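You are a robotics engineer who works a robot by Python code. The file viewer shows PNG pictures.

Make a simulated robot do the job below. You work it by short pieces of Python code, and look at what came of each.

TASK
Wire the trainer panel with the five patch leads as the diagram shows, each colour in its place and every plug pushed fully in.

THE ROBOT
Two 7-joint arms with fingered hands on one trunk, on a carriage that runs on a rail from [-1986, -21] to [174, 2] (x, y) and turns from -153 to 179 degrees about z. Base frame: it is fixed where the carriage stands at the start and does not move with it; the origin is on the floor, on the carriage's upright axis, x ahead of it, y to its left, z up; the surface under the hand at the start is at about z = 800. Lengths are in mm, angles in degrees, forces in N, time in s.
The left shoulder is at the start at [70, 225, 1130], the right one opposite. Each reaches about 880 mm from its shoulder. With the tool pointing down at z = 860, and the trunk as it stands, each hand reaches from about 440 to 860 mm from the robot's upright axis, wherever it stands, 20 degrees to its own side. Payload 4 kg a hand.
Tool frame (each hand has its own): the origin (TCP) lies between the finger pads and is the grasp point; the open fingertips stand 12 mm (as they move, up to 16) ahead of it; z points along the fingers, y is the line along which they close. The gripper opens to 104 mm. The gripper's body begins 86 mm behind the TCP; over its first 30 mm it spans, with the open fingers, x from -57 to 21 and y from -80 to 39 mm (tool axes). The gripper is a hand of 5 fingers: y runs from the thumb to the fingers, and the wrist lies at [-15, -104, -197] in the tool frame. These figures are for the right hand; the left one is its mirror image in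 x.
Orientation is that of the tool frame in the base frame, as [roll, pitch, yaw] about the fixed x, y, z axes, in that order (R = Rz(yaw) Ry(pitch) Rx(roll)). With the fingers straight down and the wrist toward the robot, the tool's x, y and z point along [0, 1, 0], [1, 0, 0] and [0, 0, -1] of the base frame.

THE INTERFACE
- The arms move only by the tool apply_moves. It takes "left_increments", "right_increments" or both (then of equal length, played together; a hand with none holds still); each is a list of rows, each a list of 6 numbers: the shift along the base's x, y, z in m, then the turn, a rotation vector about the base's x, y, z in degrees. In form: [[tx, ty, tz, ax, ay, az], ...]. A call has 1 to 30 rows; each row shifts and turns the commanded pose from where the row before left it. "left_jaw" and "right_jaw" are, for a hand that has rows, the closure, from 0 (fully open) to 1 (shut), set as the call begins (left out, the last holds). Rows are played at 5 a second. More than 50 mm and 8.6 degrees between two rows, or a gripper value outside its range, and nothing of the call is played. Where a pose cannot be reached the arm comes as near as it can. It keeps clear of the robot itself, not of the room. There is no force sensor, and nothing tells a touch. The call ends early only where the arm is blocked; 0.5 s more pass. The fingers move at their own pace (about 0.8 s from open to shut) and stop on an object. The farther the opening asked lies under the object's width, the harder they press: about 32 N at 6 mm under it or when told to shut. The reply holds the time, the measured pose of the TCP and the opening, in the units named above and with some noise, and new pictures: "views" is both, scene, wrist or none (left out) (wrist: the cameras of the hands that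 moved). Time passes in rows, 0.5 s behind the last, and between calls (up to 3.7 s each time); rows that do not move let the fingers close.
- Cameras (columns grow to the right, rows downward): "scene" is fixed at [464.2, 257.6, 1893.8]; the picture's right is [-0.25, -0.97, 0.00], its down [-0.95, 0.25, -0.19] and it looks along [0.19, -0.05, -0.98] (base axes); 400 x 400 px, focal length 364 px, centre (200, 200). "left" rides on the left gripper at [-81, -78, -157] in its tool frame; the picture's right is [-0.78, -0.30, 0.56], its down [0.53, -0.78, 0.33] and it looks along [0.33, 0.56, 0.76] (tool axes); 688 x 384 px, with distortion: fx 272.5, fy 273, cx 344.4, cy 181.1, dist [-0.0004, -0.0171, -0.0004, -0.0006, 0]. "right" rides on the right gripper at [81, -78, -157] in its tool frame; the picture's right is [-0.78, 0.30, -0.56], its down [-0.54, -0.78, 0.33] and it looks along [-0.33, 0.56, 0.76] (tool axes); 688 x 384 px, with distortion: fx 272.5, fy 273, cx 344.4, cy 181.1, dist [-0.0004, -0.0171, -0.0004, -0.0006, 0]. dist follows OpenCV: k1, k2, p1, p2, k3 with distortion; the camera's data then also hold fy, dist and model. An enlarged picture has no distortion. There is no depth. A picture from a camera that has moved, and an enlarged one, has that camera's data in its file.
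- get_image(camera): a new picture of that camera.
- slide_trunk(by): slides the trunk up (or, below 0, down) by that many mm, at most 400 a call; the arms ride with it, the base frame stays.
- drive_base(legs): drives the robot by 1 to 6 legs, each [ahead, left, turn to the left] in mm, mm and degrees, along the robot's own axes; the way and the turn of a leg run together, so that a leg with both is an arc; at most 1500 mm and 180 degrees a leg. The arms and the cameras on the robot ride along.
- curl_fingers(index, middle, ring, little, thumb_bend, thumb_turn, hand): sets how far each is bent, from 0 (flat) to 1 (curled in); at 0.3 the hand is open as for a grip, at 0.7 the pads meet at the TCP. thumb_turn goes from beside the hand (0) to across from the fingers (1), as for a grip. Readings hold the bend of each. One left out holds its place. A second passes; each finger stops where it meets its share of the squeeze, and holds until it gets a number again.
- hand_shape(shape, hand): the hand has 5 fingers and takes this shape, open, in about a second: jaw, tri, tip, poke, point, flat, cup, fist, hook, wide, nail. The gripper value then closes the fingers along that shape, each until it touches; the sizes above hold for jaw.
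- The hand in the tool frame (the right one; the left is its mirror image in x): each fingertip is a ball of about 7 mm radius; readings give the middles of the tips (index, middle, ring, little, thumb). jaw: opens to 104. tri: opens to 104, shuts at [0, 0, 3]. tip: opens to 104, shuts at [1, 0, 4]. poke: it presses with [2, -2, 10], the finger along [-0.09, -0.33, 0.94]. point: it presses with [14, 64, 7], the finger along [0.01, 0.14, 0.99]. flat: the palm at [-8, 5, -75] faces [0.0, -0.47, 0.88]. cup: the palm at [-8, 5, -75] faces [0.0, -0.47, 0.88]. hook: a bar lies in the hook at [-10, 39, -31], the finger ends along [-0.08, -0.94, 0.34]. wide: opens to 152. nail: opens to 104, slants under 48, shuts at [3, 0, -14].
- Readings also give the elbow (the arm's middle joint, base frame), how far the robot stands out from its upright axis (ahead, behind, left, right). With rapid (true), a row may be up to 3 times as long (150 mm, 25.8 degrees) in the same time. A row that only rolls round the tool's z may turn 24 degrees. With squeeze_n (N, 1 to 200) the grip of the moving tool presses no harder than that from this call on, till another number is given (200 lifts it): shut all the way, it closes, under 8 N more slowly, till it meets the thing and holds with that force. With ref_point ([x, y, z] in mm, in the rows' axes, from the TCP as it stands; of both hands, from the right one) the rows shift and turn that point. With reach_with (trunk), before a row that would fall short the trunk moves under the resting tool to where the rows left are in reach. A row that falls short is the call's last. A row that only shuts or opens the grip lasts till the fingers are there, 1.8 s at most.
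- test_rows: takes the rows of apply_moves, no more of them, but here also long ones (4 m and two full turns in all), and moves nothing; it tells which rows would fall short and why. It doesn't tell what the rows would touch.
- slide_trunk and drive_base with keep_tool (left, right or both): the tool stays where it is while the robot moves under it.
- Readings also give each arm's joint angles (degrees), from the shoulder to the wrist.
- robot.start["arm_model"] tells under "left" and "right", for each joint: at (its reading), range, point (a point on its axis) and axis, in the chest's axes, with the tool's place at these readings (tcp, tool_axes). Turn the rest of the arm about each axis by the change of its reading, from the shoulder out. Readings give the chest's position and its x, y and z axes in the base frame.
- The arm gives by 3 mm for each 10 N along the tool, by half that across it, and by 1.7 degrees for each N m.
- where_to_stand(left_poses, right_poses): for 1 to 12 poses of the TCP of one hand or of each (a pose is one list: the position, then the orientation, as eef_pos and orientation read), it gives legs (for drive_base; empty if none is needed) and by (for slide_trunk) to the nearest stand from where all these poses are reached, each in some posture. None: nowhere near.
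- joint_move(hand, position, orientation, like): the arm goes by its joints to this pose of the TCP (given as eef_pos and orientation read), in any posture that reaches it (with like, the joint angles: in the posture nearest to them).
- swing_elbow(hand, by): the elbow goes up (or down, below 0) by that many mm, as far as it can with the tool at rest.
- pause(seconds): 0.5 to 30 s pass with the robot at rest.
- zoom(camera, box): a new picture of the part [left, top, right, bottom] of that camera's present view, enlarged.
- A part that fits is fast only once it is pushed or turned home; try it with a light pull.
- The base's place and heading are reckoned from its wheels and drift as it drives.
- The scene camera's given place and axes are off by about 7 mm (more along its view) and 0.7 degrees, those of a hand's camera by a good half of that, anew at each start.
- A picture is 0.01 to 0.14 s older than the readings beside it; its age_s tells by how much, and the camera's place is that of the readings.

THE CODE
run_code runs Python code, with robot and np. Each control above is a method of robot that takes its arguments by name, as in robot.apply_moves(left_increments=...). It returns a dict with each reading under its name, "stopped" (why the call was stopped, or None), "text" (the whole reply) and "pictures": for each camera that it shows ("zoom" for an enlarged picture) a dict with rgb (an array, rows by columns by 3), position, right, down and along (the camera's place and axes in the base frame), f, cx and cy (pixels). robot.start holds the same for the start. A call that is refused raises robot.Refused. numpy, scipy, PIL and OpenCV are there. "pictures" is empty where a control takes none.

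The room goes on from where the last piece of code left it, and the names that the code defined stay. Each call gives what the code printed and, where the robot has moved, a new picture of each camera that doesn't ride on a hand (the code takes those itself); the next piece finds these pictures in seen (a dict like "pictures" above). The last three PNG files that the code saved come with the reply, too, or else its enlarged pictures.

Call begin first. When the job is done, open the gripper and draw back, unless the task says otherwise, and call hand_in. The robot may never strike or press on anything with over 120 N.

Request:
begin()

```text
The code runs in /workdir/runs/start0.
clock: 0.0
left_eef_pos: [358.1, 511.7, 1062.6]
left_orientation: [180.0, 0.0, 90.0]
left_width: 103.7
left_shape: jaw
left_bend: [0.3, 0.3, 0.3, 0.3, 0.3, 0.97]
left_fingertips: [[-6.4, 59.0, 2.8], [11.1, 58.2, 3.9], [28.5, 59.5, 0.2], [43.1, 56.7, -18.7], [0.1, -59.2, 2.3]]
left_joint angles: [-17.2, 67.4, 63.9, 117.6, 81.8, -102.5, 7.2]
left_elbow: [44.3, 546.1, 1017.3]
right_eef_pos: [591.2, -14.2, 1141.8]
right_orientation: [180.0, 0.0, 90.0]
right_width: 103.9
right_shape: jaw
right_bend: [0.3, 0.3, 0.3, 0.3, 0.3, 0.97]
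right_fingertips: [[6.3, 58.0, 3.5], [-11.4, 59.2, 4.0], [-27.9, 58.5, -0.1], [-42.3, 56.8, -19.7], [-0.1, -59.3, 1.8]]
right_joint angles: [104.7, 17.6, -73.4, 87.2, -111.9, 97.8, -115.1]
right_elbow: [389.7, -308.2, 1217.7]
trunk travel left (down, up): [-625.0, 315.0]
robot x, y, heading: [-0.3, -1.1, 0.3]
stands out: [667.0, 2207.0, 608.0, 381.0]
chest position: [-0.1, 1.1, 1130.3]
chest axes: [[1.0, 0.0, 0.0], [0.0, 1.0, 0.0], [0.0, 0.0, 1.0]]
at 0 s; pictures: scene
```

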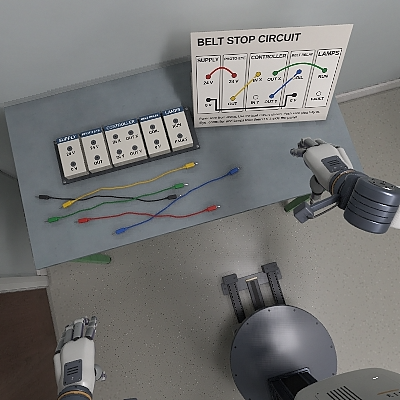

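```python
import json
from PIL import Image
print({k:(v if k not in('pictures','text') else '') for k,v in robot.start.items()})
def save(p,name):
    Image.fromarray(p['rgb']).save(name)
r=robot.zoom(camera='scene',box=[185,15,360,135]); p=r['pictures']['zoom']; save(p,'a.png'); print(p['rgb'].shape, {k:v for k,v in p.items() if k!='rgb'})
r=robot.zoom(camera='scene',box=[45,95,205,195]); p=r['pictures']['zoom']; save(p,'b.png')
r=robot.zoom(camera='scene',box=[25,130,255,260]); p=r['pictures']['zoom']; save(p,'c.png')
print(r['text'])
```

```text
{'stopped': None, 'text': '', 'clock': 0.0, 'left_eef_pos': [358.1, 511.7, 1062.6], 'left_orientation': [180.0, 0.0, 90.0], 'left_width': 103.7, 'left_shape': 'jaw', 'left_bend': [0.3, 0.3, 0.3, 0.3, 0.3, 0.97], 'left_fingertips': [[-6.4, 59.0, 2.8], [11.1, 58.2, 3.9], [28.5, 59.5, 0.2], [43.1, 56.7, -18.7], [0.1, -59.2, 2.3]], 'left_joint angles': [-17.2, 67.4, 63.9, 117.6, 81.8, -102.5, 7.2], 'left_elbow': [44.3, 546.1, 1017.3], 'right_eef_pos': [591.2, -14.2, 1141.8], 'right_orientation': [180.0, 0.0, 90.0], 'right_width': 103.9, 'right_shape': 'jaw', 'right_bend': [0.3, 0.3, 0.3, 0.3, 0.3, 0.97], 'right_fingertips': [[6.3, 58.0, 3.5], [-11.4, 59.2, 4.0], [-27.9, 58.5, -0.1], [-42.3, 56.8, -19.7], [-0.1, -59.3, 1.8]], 'right_joint angles': [104.7, 17.6, -73.4, 87.2, -111.9, 97.8, -115.1], 'right_elbow': [389.7, -308.2, 1217.7], 'trunk travel left (down, up)': [-625.0, 315.0], 'robot x, y, heading': [-0.3, -1.1, 0.3], 'stands out': [667.0, 2207.0, 608.0, 381.0], 'chest position': [-0.1, 1.1, 1130.3], 'chest axes': [[1.0, 0.0, 0.0], [0.0, 1.0, 0.0], [0.0, 0.0, 1.0]], 'pictures': '', 'arm_model': {'left': {'at': [-17.21, 67.42, 63.86, 117.55, 81.75, -102.53, 7.15], 'range': [[-66.0, 170.0], [-23.0, 147.0], [-147.0, 147.0], [2.0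, 144.0], [-164.0, 164.0], [-115.0, 115.0], [-172.0, 172.0]], 'point': [[70.0, 155.0, 0.0], [70.0, 225.0, 0.0], [58.4, 319.2, -37.4], [44.7, 545.8, -111.5], [114.7, 553.0, -34.4], [254.6, 526.5, 130.1], [287.7, 526.5, 86.2]], 'axis': [[0.0, -1.0, 0.0], [0.9552, 0.0, -0.2958], [0.1136, -0.9233, 0.3668], [0.7372, -0.1692, -0.6541], [-0.643, 0.1215, -0.7562], [-0.0995, -0.9922, -0.0748], [-0.6017, 0.0001, 0.7987]], 'slides': [False, False, False, False, False, False, False], 'tcp': [359.0, 511.5, -67.1], 'tool_axes': [[0.0001, 1.0, -0.0001], [1.0, -0.0001, -0.0001], [-0.0001, -0.0001, -1.0]]}, 'right': {'at': [104.66, 17.58, -73.36, 87.18, -111.87, 97.85, -115.07], 'range': [[-66.0, 170.0], [-23.0, 147.0], [-147.0, 147.0], [2.0, 144.0], [-164.0, 164.0], [-115.0, 115.0], [-172.0, 172.0]], 'point': [[70.0, -155.0, 0.0], [70.0, -225.0, 0.0], [164.0, -255.8, 24.6], [387.7, -309.5, 89.0], [431.8, -224.5, 130.6], [486.8, -29.2, 209.3], [519.9, -29.2, 165.3]], 'axis': [[0.0, -1.0, 0.0], [0.2531, 0.0, -0.9674], [0.9222, -0.3021, 0.2413], [-0.3262, -0.2729, 0.9051], [0.2527, 0.8974, 0.3617], [-0.7238, 0.4234, -0.5448], [0.6016, 0.0005, -0.7988]], 'slides': [False, False, False, False, False, False, False], 'tcp': [591.1, -14.1, 12.0], 'tool_axes': [[-0.0005, 1.0, 0.0002], [1.0, 0.0005, -0.0003], [-0.0003, 0.0002, -1.0]]}}}
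(400, 400, 3) {'position': array([ 464.2,  257.6, 1893.8]), 'right': array([-0.2541, -0.9672,  0.    ]), 'down': array([-0.949 ,  0.2493, -0.1931]), 'along': array([ 0.1867, -0.0491, -0.9812]), 'f': 832.8, 'cx': 34.3, 'cy': 457.1, 'age_s': 0.042}
1.74 times; it has an f, cx and cy of its own
at 0 s; pictures: a.png, b.png, c.png
```

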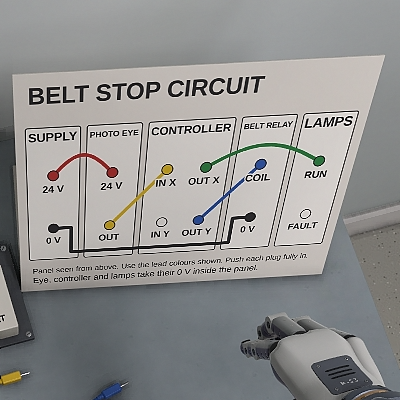

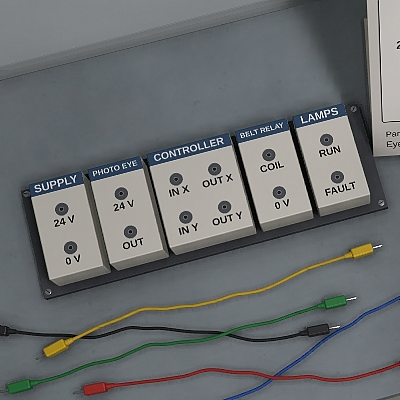

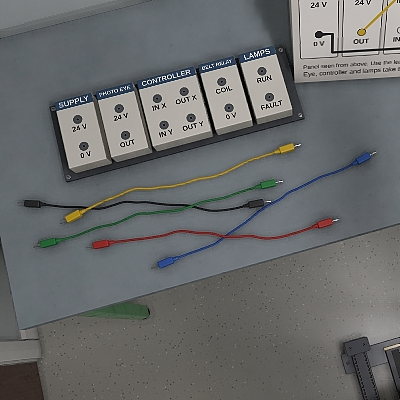

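```python
import cv2
def ray(p,u,v):
    if 'dist' in p and p.get('dist') is not None:
        K=np.array([[p['f'],0,p['cx']],[0,p.get('fy',p['f']),p['cy']],[0,0,1.]])
        x,y=cv2.undistortPoints(np.array([[[u,v]]],float),K,np.array(p['dist'],float))[0,0]
    else:
        x=(u-p['cx'])/p['f']; y=(v-p['cy'])/p.get('fy',p['f'])
    d=np.array(p['along'])+x*np.array(p['right'])+y*np.array(p['down'])
    return np.array(p['position'],float),d/np.linalg.norm(d)
def hit(p,u,v,z):
    o,d=ray(p,u,v); return o+d*(z-o[2])/d[2]
def proj(p,P):
    q=np.array(P,float)-np.array(p['position'])
    x=q@np.array(p['right']);y=q@np.array(p['down']);z=q@np.array(p['along'])
    x/=z;y/=z
    if 'dist' in p and p.get('dist') is not None:
        k1,k2,p1,p2,k3=p['dist']; r2=x*x+y*y; s=1+k1*r2+k2*r2*r2+k3*r2**3
        x,y=x*s+2*p1*x*y+p2*(r2+2*x*x), y*s+p1*(r2+2*y*y)+2*p2*x*y
    return np.array([p['f']*x+p['cx'],p.get('fy',p['f'])*y+p['cy']])
def up(p,k=2):
    return cv2.resize(p['rgb'],None,fx=k,fy=k,interpolation=cv2.INTER_CUBIC)
S0=robot.start['pictures']['scene']
for n,(u,v) in dict(tl=(4,107),bl=(36,270),tr=(190,58),fr=(305,193),pan1=(63,183),pan2=(199,150),pan3=(54,141),pan4=(187,107),black1=(43,197),blue1=(233,170),red1=(213,208),blue2=(120,231),green=(53,219),board1=(195,128),board2=(334,121)).items():
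    print(n,hit(S0,u,v,800).round())
ims=[]
for i,b in enumerate([[50,120,120,190],[120,100,200,180],[160,150,240,230]]):
    p=robot.zoom(camera='scene',box=b)['pictures']['zoom']; Image.fromarray(up(p)).save('abc'[i]+'.png')
```

```text
tl [1128.  736.  800.]
bl [592. 724. 800.]
tr [1145.  113.  800.]
fr [ 612. -115.  800.]
pan1 [832. 598. 800.]
pan2 [828. 165. 800.]
pan3 [973. 601. 800.]
pan4 [978. 166. 800.]
black1 [804. 666. 800.]
blue1 [738.  79. 800.]
red1 [638. 171. 800.]
blue2 [642. 460. 800.]
green [729. 648. 800.]
board1 [902. 159. 800.]
board2 [ 812. -277.  800.]
at 0 s; pictures: a.png, b.png, c.png
```

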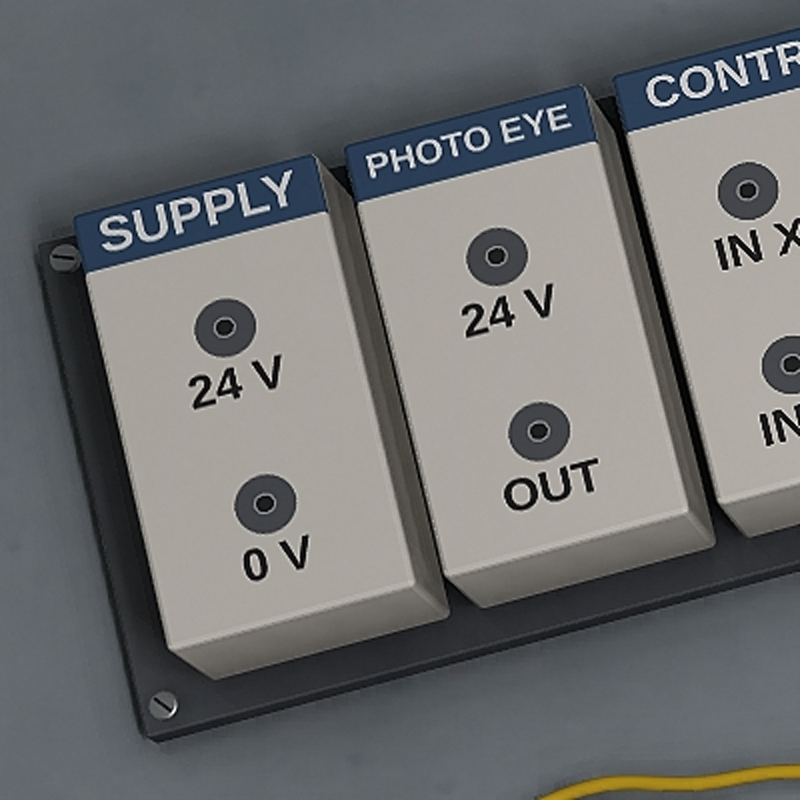

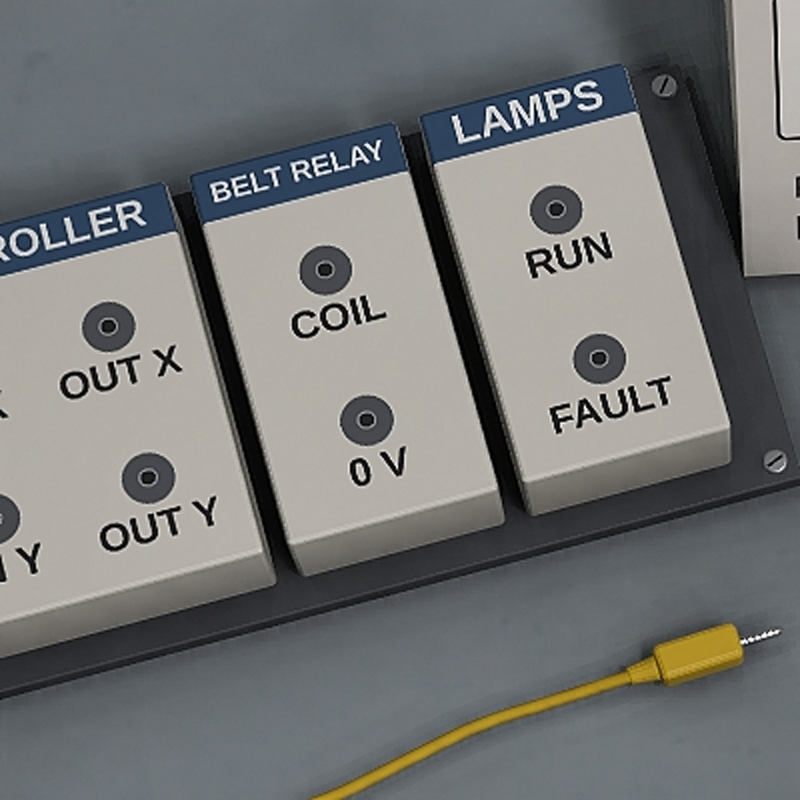

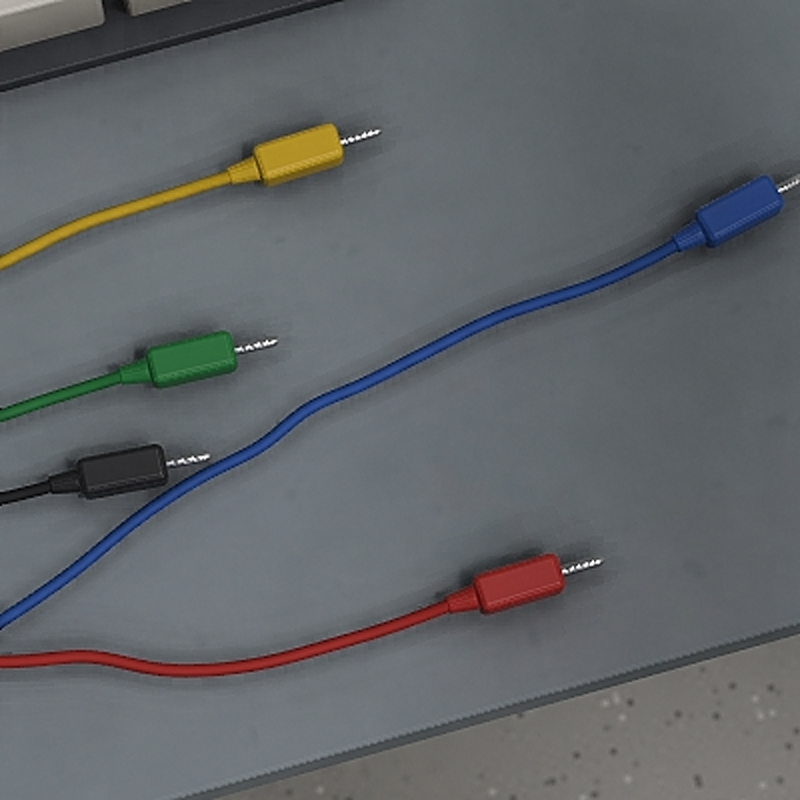

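```python
import time
for c,n in (('left','a'),('right','b')):
    r=robot.get_image(camera=c); p=r['pictures'][c]; Image.fromarray(up(p)).save(n+'.png'); print({k:v for k,v in p.items() if k!='rgb'})
p=robot.zoom(camera='scene',box=[0,0,400,400])['pictures']['zoom']; Image.fromarray(up(p,2.5)).save('c.png')
print([m for m in dir(robot) if not m.startswith('_')])
```

```text
{'position': array([ 281. ,  431.2, 1221.5]), 'right': array([-0.2974, -0.7752, -0.5574]), 'down': array([-0.776 ,  0.5363, -0.3318]), 'along': array([ 0.5561,  0.3339, -0.761 ]), 'f': 272.5, 'cx': 344.4, 'cy': 181.1, 'fy': 273.0, 'dist': array([-0.0004, -0.0171, -0.0004, -0.0006,  0.    ]), 'model': 'radial', 'age_s': 0.013}
{'position': array([ 513.6,   66.3, 1299.6]), 'right': array([ 0.2968, -0.7762,  0.5563]), 'down': array([-0.7766, -0.5352, -0.3325]), 'along': array([ 0.5558, -0.3334, -0.7616]), 'f': 272.5, 'cx': 344.4, 'cy': 181.1, 'fy': 273.0, 'dist': array([-0.0004, -0.0171, -0.0004, -0.0006,  0.    ]), 'model': 'radial', 'age_s': 0.047}
['Refused', 'start']
at 0 s; pictures: a.png, b.png, c.png
```

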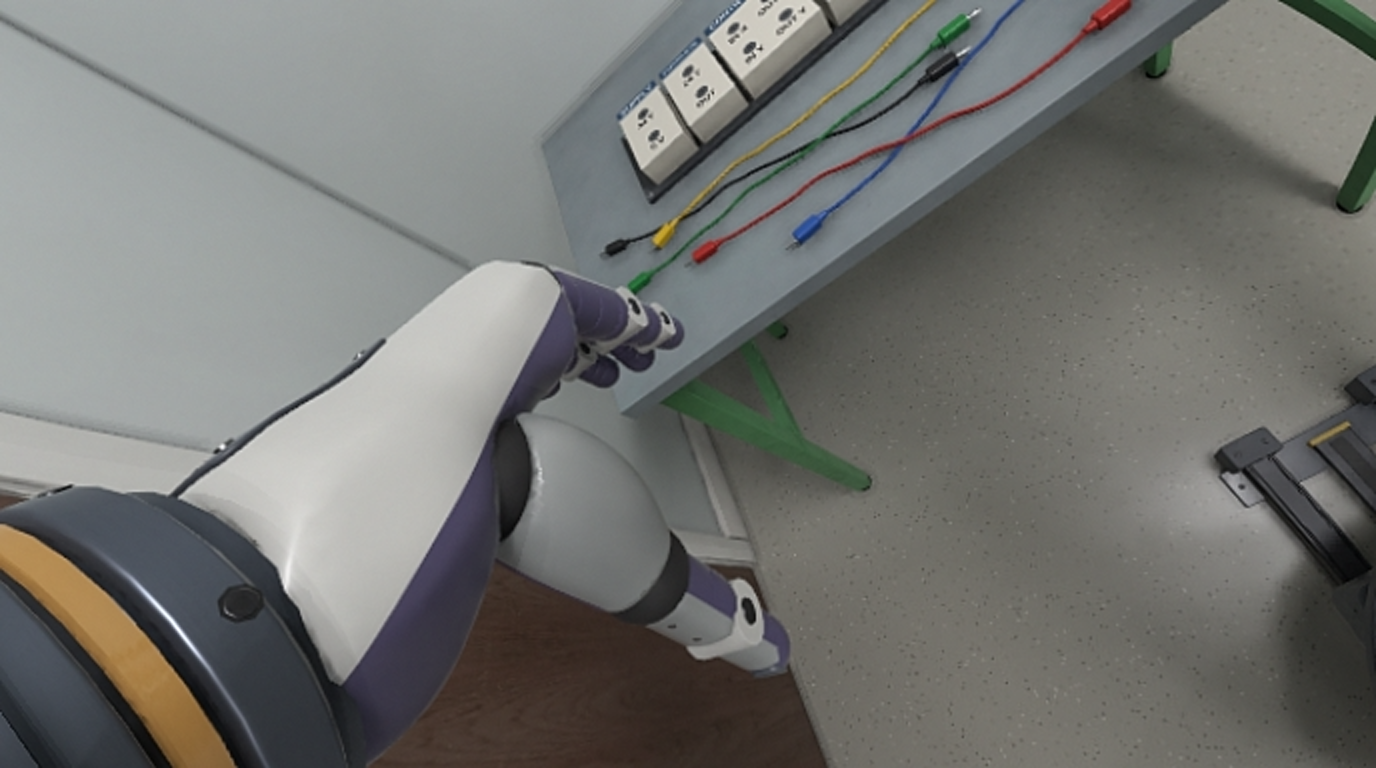

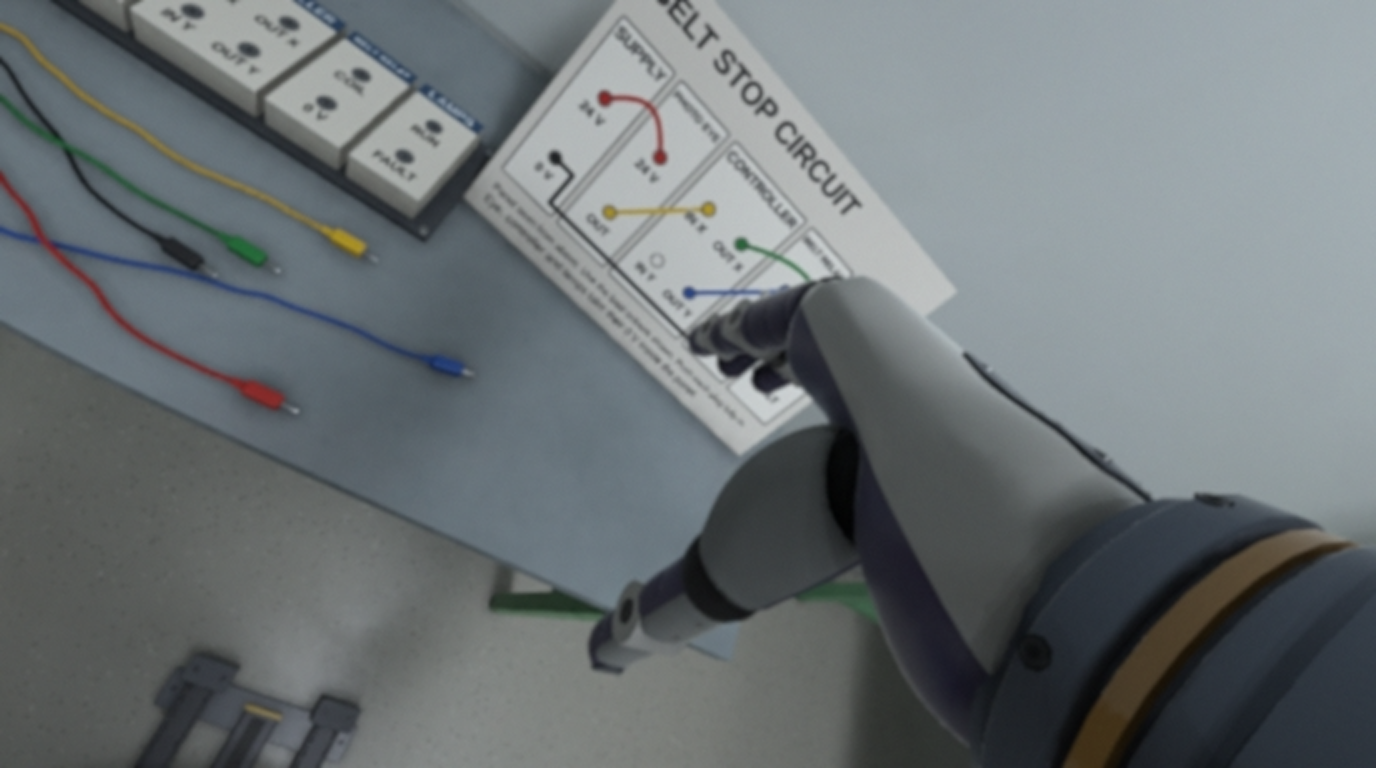

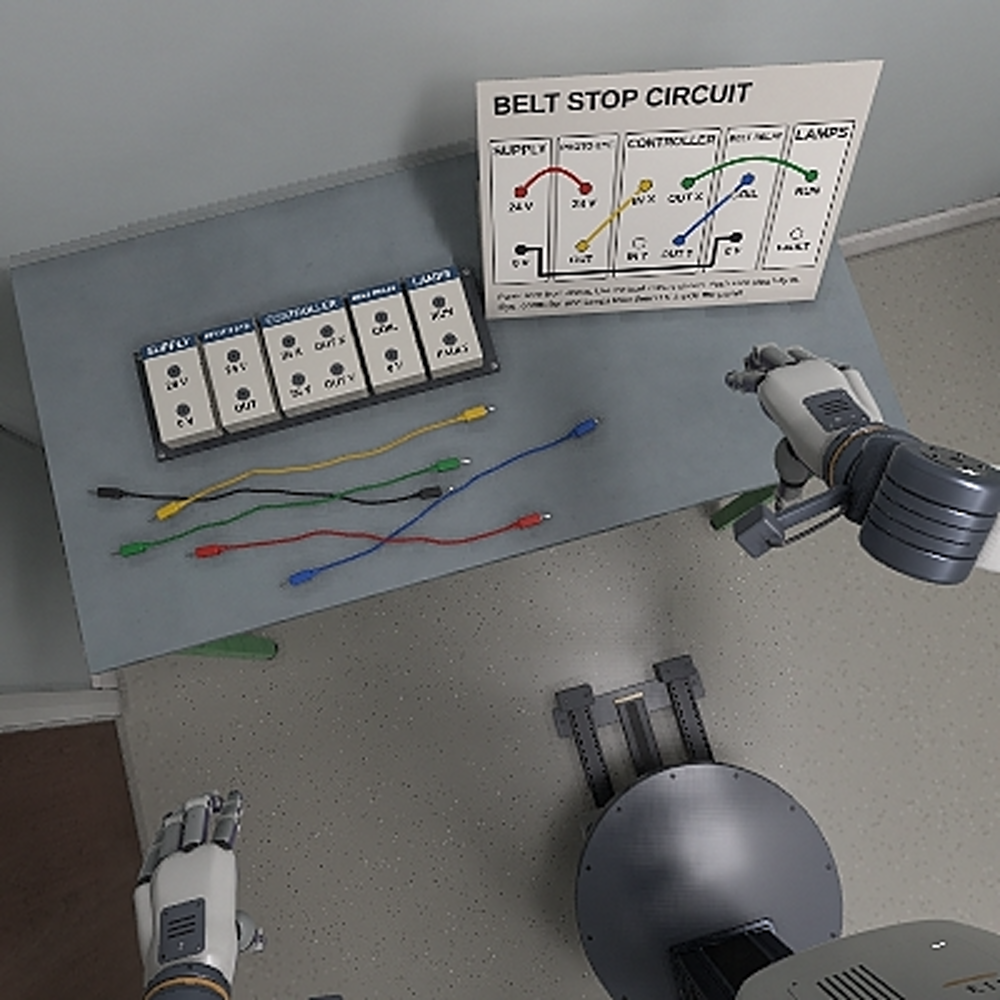

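```python
def tri(obs):
    A=np.zeros((3,3));b=np.zeros(3);R=[]
    for p,u,v in obs:
        o,d=ray(p,u,v);M=np.eye(3)-np.outer(d,d);A+=M;b+=M@o;R.append((o,M))
    X=np.linalg.solve(A,b); return X,[round(float(np.linalg.norm(M@(X-o))),2) for o,M in R]
PL=robot.get_image(camera='left')['pictures']['left'];PR=robot.get_image(camera='right')['pictures']['right']
print('board BL',tri([(S0,487/2.5,319/2.5),(PR,465/2,196/2)]))
print('board BR',tri([(S0,815/2.5,299/2.5),(PR,739/2,454/2)]))
print('board TR',tri([(S0,884/2.5,60/2.5),(PR,957/2,292/2)]))
print('RUN',tri([(S0,439/2.5,302/2.5),(PR,433/2,127/2)]))
print('sup0V',tri([(S0,183/2.5,410/2.5),(PL,654/2,135/2)]))
print('red R',tri([(S0,528/2.5,520/2.5),(PL,1110/2,14/2),(PR,263/2,394/2)]))
print('table FL',tri([(S0,90/2.5,673/2.5),(PL,620/2,411/2)]))
print('table BL',tri([(S0,10/2.5,268/2.5),(PL,541/2,140/2)]))
Z6=[0,0,0,0,0,0]
def show(r,h='left'):
    print({k:r[k] for k in r if k.startswith(h) or k in('stopped','clock')})
tiles=[]
for sh in ['tip','nail','tri']:
    r=robot.hand_shape(shape=sh,hand='left'); print(sh); show(r)
    for j in (0.6,0.85,1.0):
        r=robot.apply_moves(left_increments=[Z6]*3,left_jaw=j); print(j,r['left_width'],r['left_bend'],r['left_fingertips'])
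        if j>0.7:
            p=robot.zoom(camera='left',box=[230,110,430,350])['pictures']['zoom']; tiles.append(p['rgb'])
print(tiles[0].shape)
Image.fromarray(np.vstack([np.hstack(tiles[0::2]),np.hstack(tiles[1::2])])).save('a.png')
```

```text
board BL (array([918.86003687, 155.8766125 , 762.35834884]), [0.11, 0.11])
board BR (array([ 833.37199049, -276.0604009 ,  761.99287702]), [5.22, 5.22])
board TR (array([ 977.15480161, -300.71311297, 1043.31778024]), [5.63, 5.63])
RUN (array([939.85432649, 213.86243732, 801.96580215]), [1.38, 1.38])
sup0V (array([868.28430694, 540.75746604, 838.66164309]), [4.99, 4.99])
red R (array([632.35131471, 169.59244942, 802.78532911]), [9.61, 4.2, 6.46])
table FL (array([596.82089764, 725.00419156, 787.01722044]), [4.06, 4.06])
table BL (array([1126.15265276,  727.5042688 ,  801.9047218 ]), [7.29, 7.29])
tip
{'stopped': None, 'clock': 0.9, 'left_eef_pos': [358.0, 511.7, 1062.7], 'left_orientation': [180.0, 0.0, 90.0], 'left_width': 98.5, 'left_shape': 'tip', 'left_bend': [0.31, 0.9, 0.93, 0.92, 0.3, 0.97], 'left_fingertips': [[0.1, 58.9, 2.0], [8.7, -3.4, -42.3], [25.9, -6.8, -51.8], [37.6, -8.4, -54.9], [0.1, -59.2, 2.3]], 'left_joint angles': [-17.2, 67.4, 63.9, 117.6, 81.7, -102.5, 7.2], 'left_elbow': [45.6, 545.9, 1018.1]}
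0.6 40.1 [0.54, 0.93, 0.95, 0.96, 0.54, 1.0] [[-0.2, 27.7, 4.6], [8.8, -4.4, -47.3], [25.1, -7.0, -54.9], [37.5, -8.4, -62.1], [-0.3, -28.7, 2.8]]
0.85 16.4 [0.64, 0.93, 0.95, 0.96, 0.64, 1.0] [[0.1, 14.2, 3.9], [8.8, -4.4, -47.3], [25.7, -6.3, -55.8], [37.5, -8.4, -62.1], [0.0, -15.4, 3.3]]
1.0 0.0 [0.71, 0.96, 0.99, 1.0, 0.7, 1.0] [[-2.8, 1.0, 2.9], [9.0, -4.9, -52.4], [25.1, -7.1, -61.1], [36.4, -7.2, -66.7], [5.1, 2.5, -0.3]]
nail
{'stopped': None, 'clock': 7.0, 'left_eef_pos': [358.0, 511.7, 1062.6], 'left_orientation': [180.0, 0.0, 90.0], 'left_width': 92.9, 'left_shape': 'nail', 'left_bend': [0.34, 0.94, 0.96, 0.98, 0.34, 0.99], 'left_fingertips': [[0.1, 53.7, 4.3], [8.6, -1.8, -48.6], [25.2, -6.9, -56.4], [36.0, -8.3, -64.1], [1.9, -51.5, 3.5]], 'left_joint angles': [-17.2, 67.4, 63.9, 117.6, 81.8, -102.5, 7.2], 'left_elbow': [45.9, 547.7, 1019.1]}
0.6 42.4 [0.64, 0.93, 0.95, 0.96, 0.41, 1.0] [[-1.1, 27.9, -13.4], [8.1, -3.9, -48.1], [24.3, -7.1, -55.5], [37.6, -7.7, -61.9], [-1.7, -28.6, -15.6]]
0.85 15.8 [0.73, 0.93, 0.95, 0.96, 0.5, 1.0] [[-2.7, 15.1, -14.0], [9.1, -2.1, -46.9], [24.3, -7.1, -55.5], [35.5, -8.2, -61.0], [-3.7, -15.6, -15.3]]
1.0 0.0 [0.77, 0.94, 0.97, 0.98, 0.5, 1.0] [[-4.5, 3.2, -14.5], [7.9, -4.4, -50.1], [25.0, -7.0, -58.6], [35.5, -7.9, -63.7], [-3.4, -7.0, -15.7]]
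tri
{'stopped': None, 'clock': 12.9, 'left_eef_pos': [358.1, 511.7, 1062.6], 'left_orientation': [180.0, 0.0, 90.0], 'left_width': 95.4, 'left_shape': 'tri', 'left_bend': [0.33, 0.33, 0.96, 0.97, 0.34, 0.98], 'left_fingertips': [[-6.4, 53.9, 3.7], [10.1, 55.8, 4.2], [25.0, -6.9, -57.5], [36.2, -8.2, -63.4], [0.4, -56.0, 3.5]], 'left_joint angles': [-17.2, 67.4, 63.9, 117.5, 81.8, -102.5, 7.1], 'left_elbow': [43.3, 547.8, 1018.0]}
0.6 40.5 [0.54, 0.54, 0.95, 0.96, 0.55, 1.0] [[-8.9, 27.5, 4.2], [9.3, 28.0, 4.2], [24.7, -6.1, -55.0], [37.3, -8.2, -60.9], [1.4, -28.5, 3.2]]
0.85 15.6 [0.64, 0.64, 0.95, 0.96, 0.64, 1.0] [[-7.9, 14.9, 4.3], [7.5, 14.6, 3.8], [24.7, -6.1, -55.0], [36.5, -8.8, -61.2], [0.0, -16.3, 3.1]]
1.0 0.1 [0.71, 0.72, 0.98, 0.99, 0.7, 1.0] [[-9.0, 4.5, 3.9], [9.0, 1.2, 3.4], [25.1, -7.0, -59.8], [36.3, -7.4, -66.5], [0.1, 2.0, 1.0]]
(382, 688, 3)
at 18 s; pictures: scene
```

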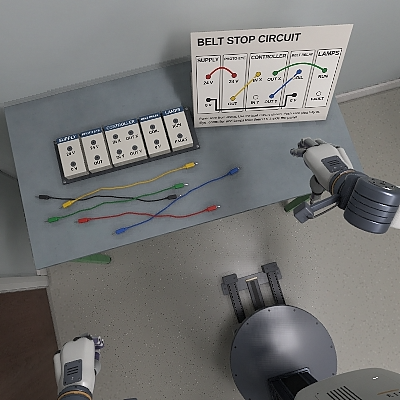

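View /workdir/runs/start0/a.png

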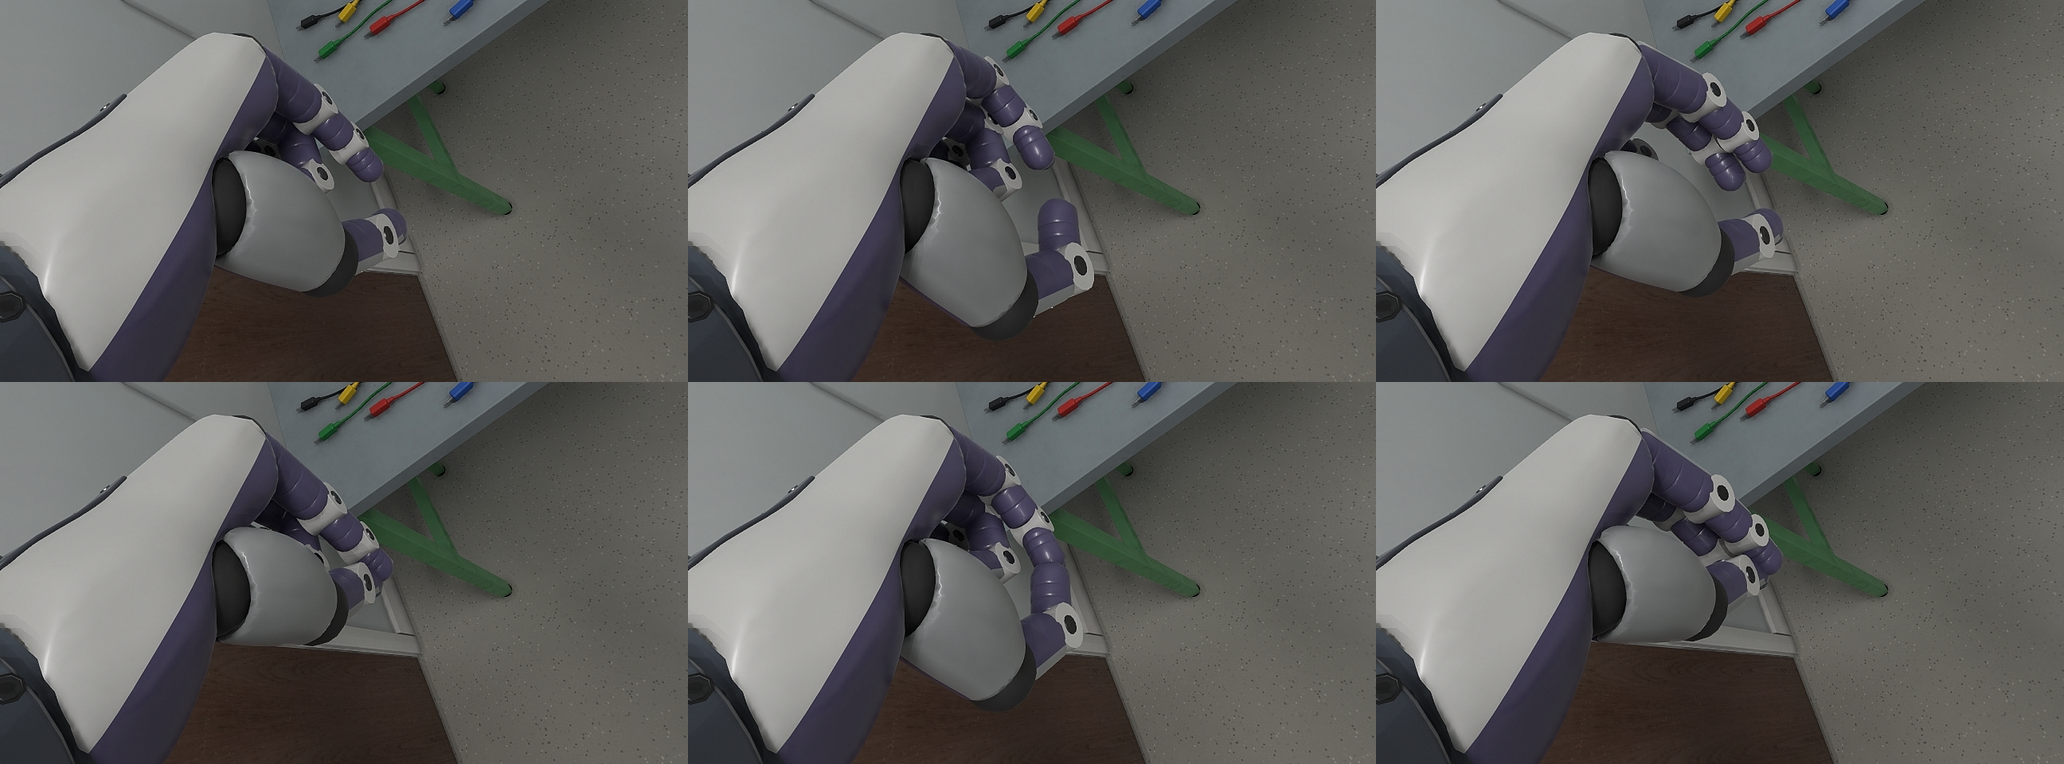

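```python
lib=r'''
import numpy as np, cv2
from scipy.spatial.transform import Rotation as Rot
from scipy.optimize import least_squares
UP=np.array([0,0,1.]); SG={'left':-1,'right':1}
def unit(v): v=np.array(v,float); return v/np.linalg.norm(v)
def hdir(deg): return np.array([np.cos(np.radians(deg)),np.sin(np.radians(deg)),0])
def rotm(ax,deg):
    a=np.radians(deg);K=np.array([[0,-ax[2],ax[1]],[ax[2],0,-ax[0]],[-ax[1],ax[0],0]])
    return np.eye(3)+np.sin(a)*K+(1-np.cos(a))*K@K
def R_of(rpy): return Rot.from_euler('xyz',rpy,degrees=True).as_matrix()
def rpy_of(R): return Rot.from_matrix(R).as_euler('xyz',degrees=True)
def rv(R): return np.degrees(Rot.from_matrix(R).as_rotvec())
def R_aY(h,a,Y,th):
    s=SG[h];t=np.radians(th);Z=np.sin(t)*a+s*np.cos(t)*np.cross(a,Y);X=np.cross(Y,Z);return np.c_[X,Y,Z]
def R_pick(h,bear,th):
    a=hdir(bear);return R_aY(h,a,SG[h]*np.cross(a,UP),th)
def R_ins(h,hb,th):
    a=-UP;hh=hdir(hb);Y=SG[h]*np.cross(UP,hh);return R_aY(h,a,Y,th)
def fk(h,q,full=False):
    m=AM[h];R=np.eye(3);t=np.zeros(3);pts=[];axs=[]
    for i in range(7):
        p=np.array(m['point'][i]);ax=unit(m['axis'][i])
        pts.append(R@p+t);axs.append(R@ax)
        Ri=rotm(ax,q[i]-m['at'][i]);t=t+R@(p-Ri@p);R=R@Ri
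    P=R@np.array(m['tcp'])+t;Rt=R@np.array(m['tool_axes']).T
    return (P,Rt,np.array(pts),np.array(axs)) if full else (P,Rt)
def ik(h,P,R,q0,chest,head,it=80,marg=3):
    Rc=rotm(UP,head);Pc=Rc.T@(np.array(P)-chest);Rr=Rc.T@R
    rg=np.array(AM[h]['range']);lo=rg[:,0]+marg;hi=rg[:,1]-marg;mid=(lo+hi)/2;q=np.clip(np.array(q0,float),lo,hi)
    for k in range(it):
        p,Rt,pts,axs=fk(h,q,True)
        e=np.r_[(Pc-p)/300,Rot.from_matrix(Rr@Rt.T).as_rotvec()]
        J=np.vstack([np.cross(axs,p-pts).T/300,axs.T])
        if np.linalg.norm(e)<1e-3 and k>it//2: break
        Ji=J.T@np.linalg.inv(J@J.T+1e-3*np.eye(6))
        g=-((q-mid)/(hi-lo)*2)**3*0.15*(k<it//2)
        dq=Ji@e+(np.eye(7)-np.linalg.pinv(J)@J)@g
        dq*=min(1,0.4/max(1e-9,abs(dq).max()))
        q=np.clip(q+np.degrees(dq),lo,hi)
    return q,np.linalg.norm(e)*300,Rc@pts[3]+chest
'''
open('lib1.py','w').write(lib)
AM=robot.start['arm_model']; exec(lib)
np.set_printoptions(precision=2,suppress=True,linewidth=170)
r=robot.hand_shape(shape='tip',hand='left')
def best(h,P,R,chest,head,n=4):
    out=[];rg=np.array(AM[h]['range']);sg=1 if h=='left' else -1
    seeds=[[50,30,20*sg,60,0,0,0],[50,40,40*sg,60,80*sg,-60,0],[50,40,40*sg,60,-80*sg,60,0],[70,20,0,50,0,-50,0],[70,20,0,50,0,50,0]]
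    for q0 in seeds[:n+1]:
        q,e,el=ik(h,P,R,q0,chest,head,it=50)
        m=np.minimum(q-rg[:,0],rg[:,1]-q).min()
        out.append((e>2,-m if e<=2 else e,q,el))
    out.sort(key=lambda x:x[:2]);return out[0]
t0=time.time()
for head in (0,25,45):
  for cz in (1130,):
    chest=np.array([174,2,cz]);print('head',head,cz)
    for h,nm,P,R in [('left','pickR red',(632,170,800),R_pick('left',-90,40)),('left','pickR yel',(780,210,800),R_pick('left',-90,40)),('left','pickR blue',(738,80,800),R_pick('left',-75,40)),
       ('left','ins far L hb0',(930,550,850),R_ins('left',0,40)),('left','ins far L hb45',(930,550,850),R_ins('left',45,40)),('left','ins far R hb0',(930,212,850),R_ins('left',0,40)),('left','ins far R hb45',(930,212,850),R_ins('left',45,40)),
       ('left','pickL B',(730,650,800),R_pick('left',-90,-40)),
       ('right','pickL blk',(800,666,800),R_pick('right',90,40)),('right','pickL red',(700,560,800),R_pick('right',95,40)),('right','ins far L',(930,550,850),R_ins('right',10,40)),('right','ins mid',(930,355,850),R_ins('right',0,40))]:
        b=best(h,P,R,chest,head,2);print(' ',h,nm,'FAIL' if b[0] else 'ok',round(b[1],1),b[2].round(),b[3].round())
print(time.time()-t0)
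```

```text
head 0 1130
  left pickR red ok -20.9 [ -5.  32.  -4. 123.  52. -61.  34.] [240. 408. 842.]
  left pickR yel ok -51.7 [ 21.  30. -11.  92.  60. -62.  22.] [369. 396. 862.]
  left pickR blue ok -32.8 [ 14.  18. -22. 111.  21. -64.  58.] [339. 324. 818.]
  left ins far L hb0 FAIL 52.0 [ 60.  41. -16.  28. -88.  77.  35.] [ 512.  427. 1067.]
  left ins far L hb45 ok -50.9 [ 45.  37.  -8.  53.  51. -43. -85.] [453. 427. 950.]
  left ins far R hb0 ok -54.3 [  49.   31.  -37.   68. -100.   48.   79.] [480. 393. 949.]
  left ins far R hb45 ok -47.3 [ 48.  24. -45.  80.  11. -55. -20.] [489. 354. 931.]
  left pickL B ok -59.4 [ 13.  55.  -5.  84.  19. -56.  -6.] [307. 505. 944.]
  right pickL blk FAIL 606.3 [ 66. -20. -47.   5. -12. -39. 101.] [519. -93. 976.]
  right pickL red FAIL 490.6 [ 60. -20. -85.  43.  18. -50. 106.] [517. -88. 977.]
  right ins far L FAIL 410.3 [  71.  -20. -100.    5.   57.  -16.  -36.] [ 547.  -99. 1035.]
  right ins mid FAIL 224.4 [  73.  -20. -108.    5.   99.  -18.  -65.] [ 548.  -90. 1053.]
head 25 1130
  left pickR red ok -39.3 [ 26.  21. -39. 105.  53. -61.  32.] [236. 402. 848.]
  left pickR yel ok -30.3 [ 45.   7. -38.  66.  63. -58.  13.] [358. 370. 903.]
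  left pickR blue ok -24.9 [ 33.   2. -48.  89.  26. -57.  55.] [322. 315. 852.]
  left ins far L hb0 FAIL 118.4 [  65.    8.   -8.   28.   66.  -75. -143.] [ 430.  407. 1071.]
  left ins far L hb45 FAIL 56.0 [  76.   -2.  -50.    5.  100.  -29. -123.] [ 425.  396. 1029.]
  left ins far R hb0 FAIL 5.1 [ 77. -18. -91.   5. -32.  51.  36.] [ 471.  288. 1057.]
  left ins far R hb45 ok -11.6 [ 65. -11. -62.  41.  18. -38. -26.] [452. 286. 997.]
  left pickL B ok -47.9 [ 50.  25. -36.  59.  12. -52. -16.] [314. 462. 942.]
  right pickL blk FAIL 320.0 [ 58. -20.  -5.  28. 147.  42. -96.] [ 559.   64. 1037.]
  right pickL red FAIL 66.2 [ 65. -20. -62.  13.   8. -34. 101.] [527.  65. 981.]
  right ins far L FAIL 138.1 [ 72. -16. -90.  14.  94. -13. -75.] [ 545.   75. 1033.]
  right ins mid ok -22.4 [ 69.  -1. -68.  38.  34. -31. -32.] [ 614.  -17. 1017.]
head 45 1130
  left pickR red ok -26.7 [ 40.   4. -57.  86.  60. -58.  24.] [221. 375. 876.]
  left pickR yel FAIL 32.1 [  61.  -20.  -49.   24. -101.   52.  169.] [356. 318. 991.]
  left pickR blue ok -7.1 [ 43. -16. -63.  68.  36. -49.  49.] [301. 291. 899.]
  left ins far L hb0 FAIL 198.3 [  76.  -16.  -14.    5.   66.  -65. -151.] [ 341.  367. 1008.]
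  left ins far L hb45 FAIL 140.8 [ 72. -20. -48.   5. -76.  27.  45.] [ 348.  359. 1014.]
  left ins far R hb0 FAIL 171.1 [ 71. -20. -49.   5. -85.  49.  40.] [351. 339. 999.]
  left ins far R hb45 FAIL 279.8 [  78.  -20. -123.   12.  -93.   19.  147.] [ 376.  337. 1075.]
  left pickL B FAIL 9.7 [ 76. -17. -47.   5.  23. -22. -30.] [ 338.  385. 1028.]
  right pickL blk FAIL 139.1 [ 70. -14.  34.   5. 109.  29. -84.] [514. 171. 985.]
  right pickL red ok -14.4 [ 44.  -9. -28.  58. -14. -55.  89.] [514. 109. 902.]
  right ins far L FAIL 41.4 [ 76.  -7. -80.   5.  94. -17. -80.] [ 599.  143. 1052.]
  right ins mid ok -57.1 [ 58.  34. -59.  71.  23. -44. -17.] [686. -53. 986.]
4.161208152770996
at 19 s; pictures: scene
```

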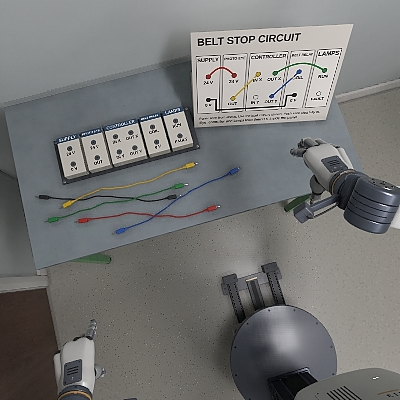

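```python
lib2=r'''
ST={}; JAW={'left':0.0,'right':0.0}
def upd(r):
    for k,v in r.items():
        if k not in('pictures','text'): ST[k]=v
    return r
def pose(h): return np.array(ST[h+'_eef_pos'],float),R_of(ST[h+'_orientation'])
CMD={}
def rows_to(P0,R0,P1,R1,step=40,astep=7,nmin=1):
    d=np.array(P1,float)-P0;w=rv(R1@R0.T)
    n=int(max(nmin,np.ceil(np.linalg.norm(d)/step),np.ceil(np.linalg.norm(w)/astep)))
    return [list(d/n/1000)+list(w/n)]*n
def play(h,rows,jaw=None,**kw):
    r=None
    for i in range(0,len(rows),30):
        a={h+'_increments':[[float(x) for x in q] for q in rows[i:i+30]]}
        if jaw is not None: a[h+'_jaw']=float(jaw); JAW[h]=jaw
        r=upd(robot.apply_moves(**a,**kw))
        if r['stopped']: print('STOPPED',r['stopped']); break
    return r
def go(h,P=None,R=None,step=40,astep=7,jaw=None,nmin=1,test=True,quiet=False,**kw):
    P0,R0=pose(h)
    P=P0 if P is None else np.array(P,float); R=R0 if R is None else R
    rows=rows_to(P0,R0,P,R,step,astep,nmin)
    r=play(h,rows,jaw,**kw)
    P1,R1=pose(h)
    if not quiet: print(h,'at',P1,'err',(P1-P).round(1),'ang',round(float(np.linalg.norm(rv(R1@R.T))),2),'q',np.round(ST[h+'_joint angles']),'w',ST[h+'_width'])
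    return r
def test(h,wps):
    P0,R0=pose(h);rows=[]
    for P,R in wps:
        rows.append([float(x) for x in list((np.array(P)-P0)/1000)+list(rv(R@R0.T))]);P0,R0=np.array(P,float),R
    r=robot.test_rows(**{h+'_increments':rows});return r['text']
def img(c):
    r=robot.get_image(camera=c);upd(r);return r['pictures'][c]
def zoom(c,box):
    r=robot.zoom(camera=c,box=[float(x) for x in box]);upd(r);return r['pictures']['zoom']
_n=[0]
def out(a,k=1):
    if isinstance(a,dict): a=a['rgb']
    if k!=1: a=cv2.resize(a,None,fx=k,fy=k,interpolation=cv2.INTER_CUBIC if k>1 else cv2.INTER_AREA)
    _n[0]+=1;nm='im%04d.png'%_n[0];Image.fromarray(a).save(nm);return nm
'''
open('lib2.py','w').write(lib2);exec(lib2)
upd(r)
go('right',[480,-200,1160])
r=upd(robot.drive_base(legs=[[174,0,0]])); print(r['text'])
```

```text
right at [ 479.5 -200.3 1161.6] err [-0.5 -0.3  1.6] ang 0.14 q [ 108.   52.  -67.  117.  -97.  102. -118.] w 103.5
clock: 25.0
left_eef_pos: [534.3, 513.6, 1062.2]
left_orientation: [-179.9, 0.0, 90.1]
left_width: 94.6
left_shape: tip
left_bend: [0.33, 0.93, 0.95, 0.96, 0.34, 0.98]
left_fingertips: [[0.0, 54.5, 4.5], [8.5, -4.5, -47.3], [26.0, -6.8, -54.9], [36.7, -8.3, -61.7], [0.0, -58.9, 2.2]]
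left_joint angles: [-17.2, 67.4, 63.9, 117.5, 81.8, -102.5, 7.2]
left_elbow: [217.6, 544.8, 1018.1]
right_eef_pos: [654.7, -197.8, 1159.8]
right_orientation: [-179.9, 0.0, 90.1]
right_width: 103.5
right_shape: jaw
right_bend: [0.3, 0.3, 0.3, 0.3, 0.3, 0.97]
right_fingertips: [[6.3, 58.0, 3.5], [-11.4, 59.2, 4.0], [-27.9, 58.5, -0.1], [-42.3, 56.8, -19.7], [-0.1, -59.3, 1.8]]
right_joint angles: [107.6, 51.9, -66.7, 116.5, -97.3, 102.1, -118.6]
right_elbow: [457.3, -477.5, 1203.7]
trunk travel left (down, up): [-625.0, 315.0]
robot x, y, heading: [175.5, 2.2, 0.4]
stands out: [558.0, 2381.0, 608.0, 555.0]
chest position: [174.2, 1.5, 1130.6]
chest axes: [[1.0, 0.0017, -0.001], [-0.0017, 1.0, 0.0001], [0.001, -0.0001, 1.0]]
at 25 s; pictures: scene
```

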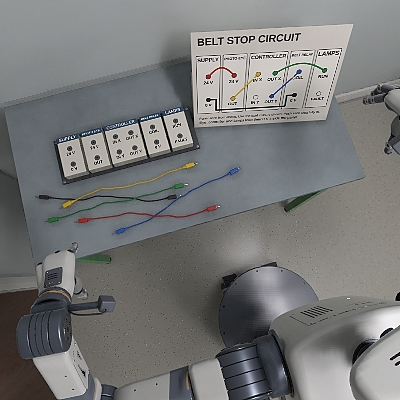

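```python
R0=R_of([180,0,90])
go('left',[680,470,1020],R0)
p=img('left');out(p,2)
p=zoom('scene',[25,150,245,250]);out(p,2.5)
```

```text
left at [ 678.7  471.4 1021.2] err [-1.3  1.4  1.2] ang 0.32 q [-22.  94.  34. 106.  85. -66.  20.] w 94.6
at 29 s; pictures: scene, im0001.png, im0002.png
```

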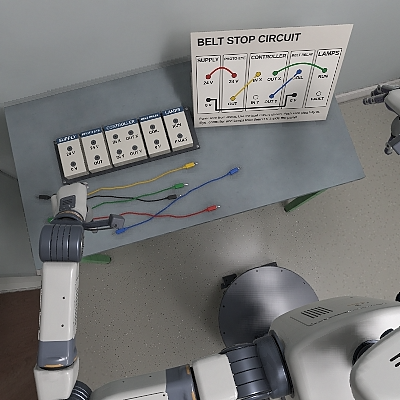

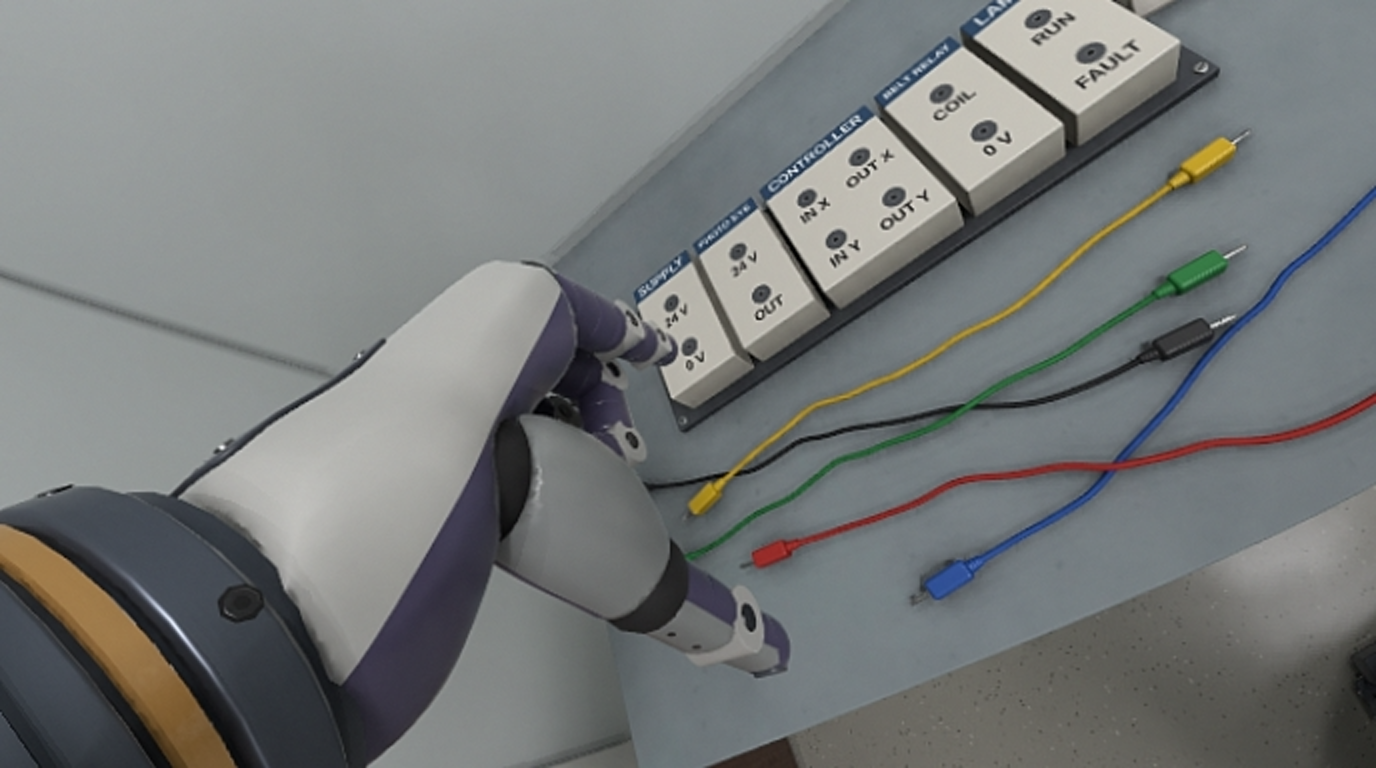

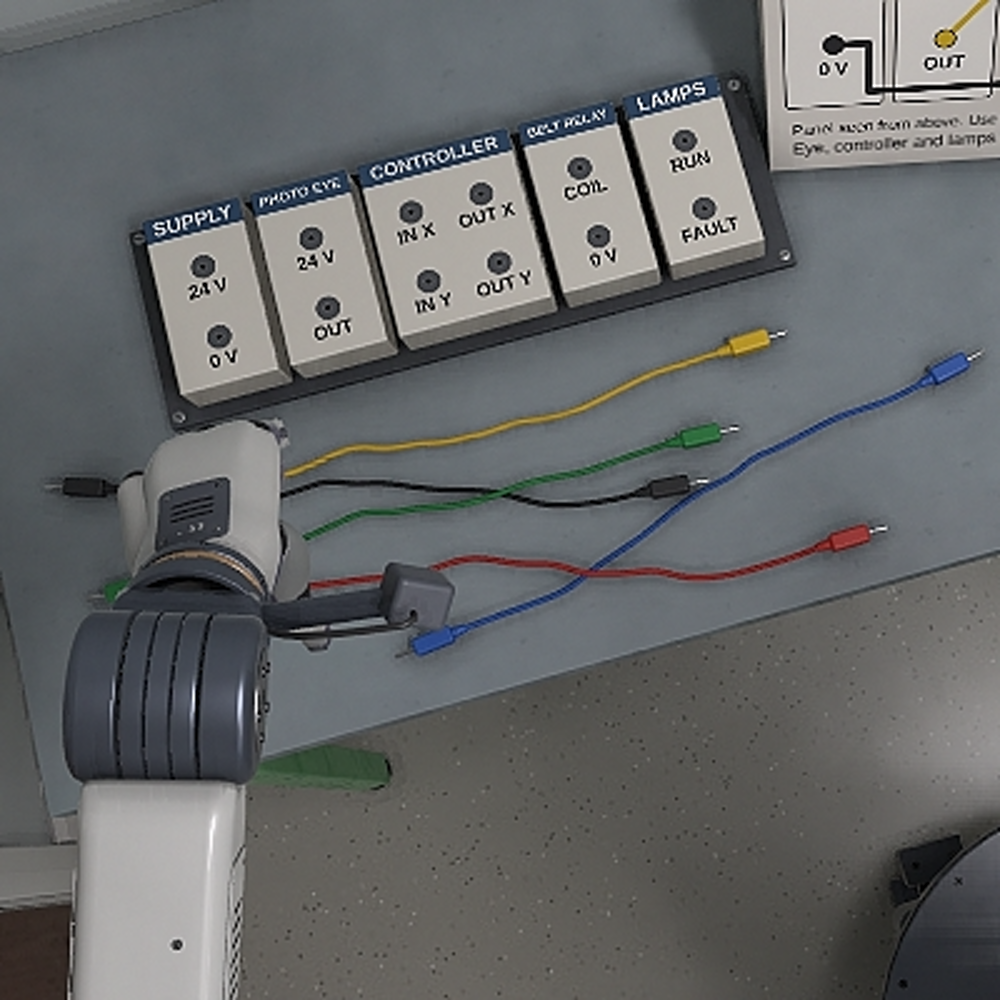

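```python
PL=img('left');SZ=p
names=['S24','S0','P24','POUT','INX','INY','OUTX','OUTY','COIL','B0','RUN','FAULT']
sc=[(203,266),(219,336),(311,238),(328,308),(411,211),(428,281),(481,193),(499,262),(580,167),(598,236),(685,140),(704,208)]
lf=[(672,303),(689,346),(738,251),(761,293),(807,198),(836,239),(860,157),(894,196),(942,93),(984,131),(1038,18),(1091,52)]
SOCK={}
for n,a,b in zip(names,sc,lf):
    X,e=tri([(SZ,a[0]/2.5,a[1]/2.5),(PL,b[0]/2,b[1]/2)]);SOCK[n]=X;print(n,X,e)
z=zoom('left',[430,25,545,89]);out(z,2);print({k:v for k,v in z.items() if k!='rgb'})
z=zoom('left',[540,115,655,179]);out(z,2)
```

```text
S24 [928.56 547.03 820.53] [5.07, 5.07]
S0 [878.93 547.73 816.41] [4.43, 4.43]
P24 [923.24 468.82 831.32] [5.92, 5.92]
POUT [872.44 468.03 830.29] [5.75, 5.75]
INX [920.08 398.44 838.28] [6.32, 6.32]
INY [867.72 397.66 840.71] [6.31, 6.31]
OUTX [917.07 349.95 844.  ] [6.41, 6.41]
OUTY [864.86 349.11 847.81] [6.17, 6.17]
COIL [914.76 282.26 849.78] [6.19, 6.19]
B0 [863.21 282.42 852.34] [5.94, 5.94]
RUN [913.59 211.02 853.84] [5.56, 5.56]
FAULT [862.77 211.05 855.92] [5.45, 5.45]
{'position': array([ 602. ,  390.9, 1178.7]), 'right': array([-0.3 , -0.78, -0.56]), 'down': array([-0.78,  0.53, -0.33]), 'along': array([ 0.55,  0.33, -0.76]), 'f': 1578.9, 'cx': -494.4, 'cy': 915.2, 'age_s': 0.033}
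at 31 s; pictures: im0003.png, im0004.png
```

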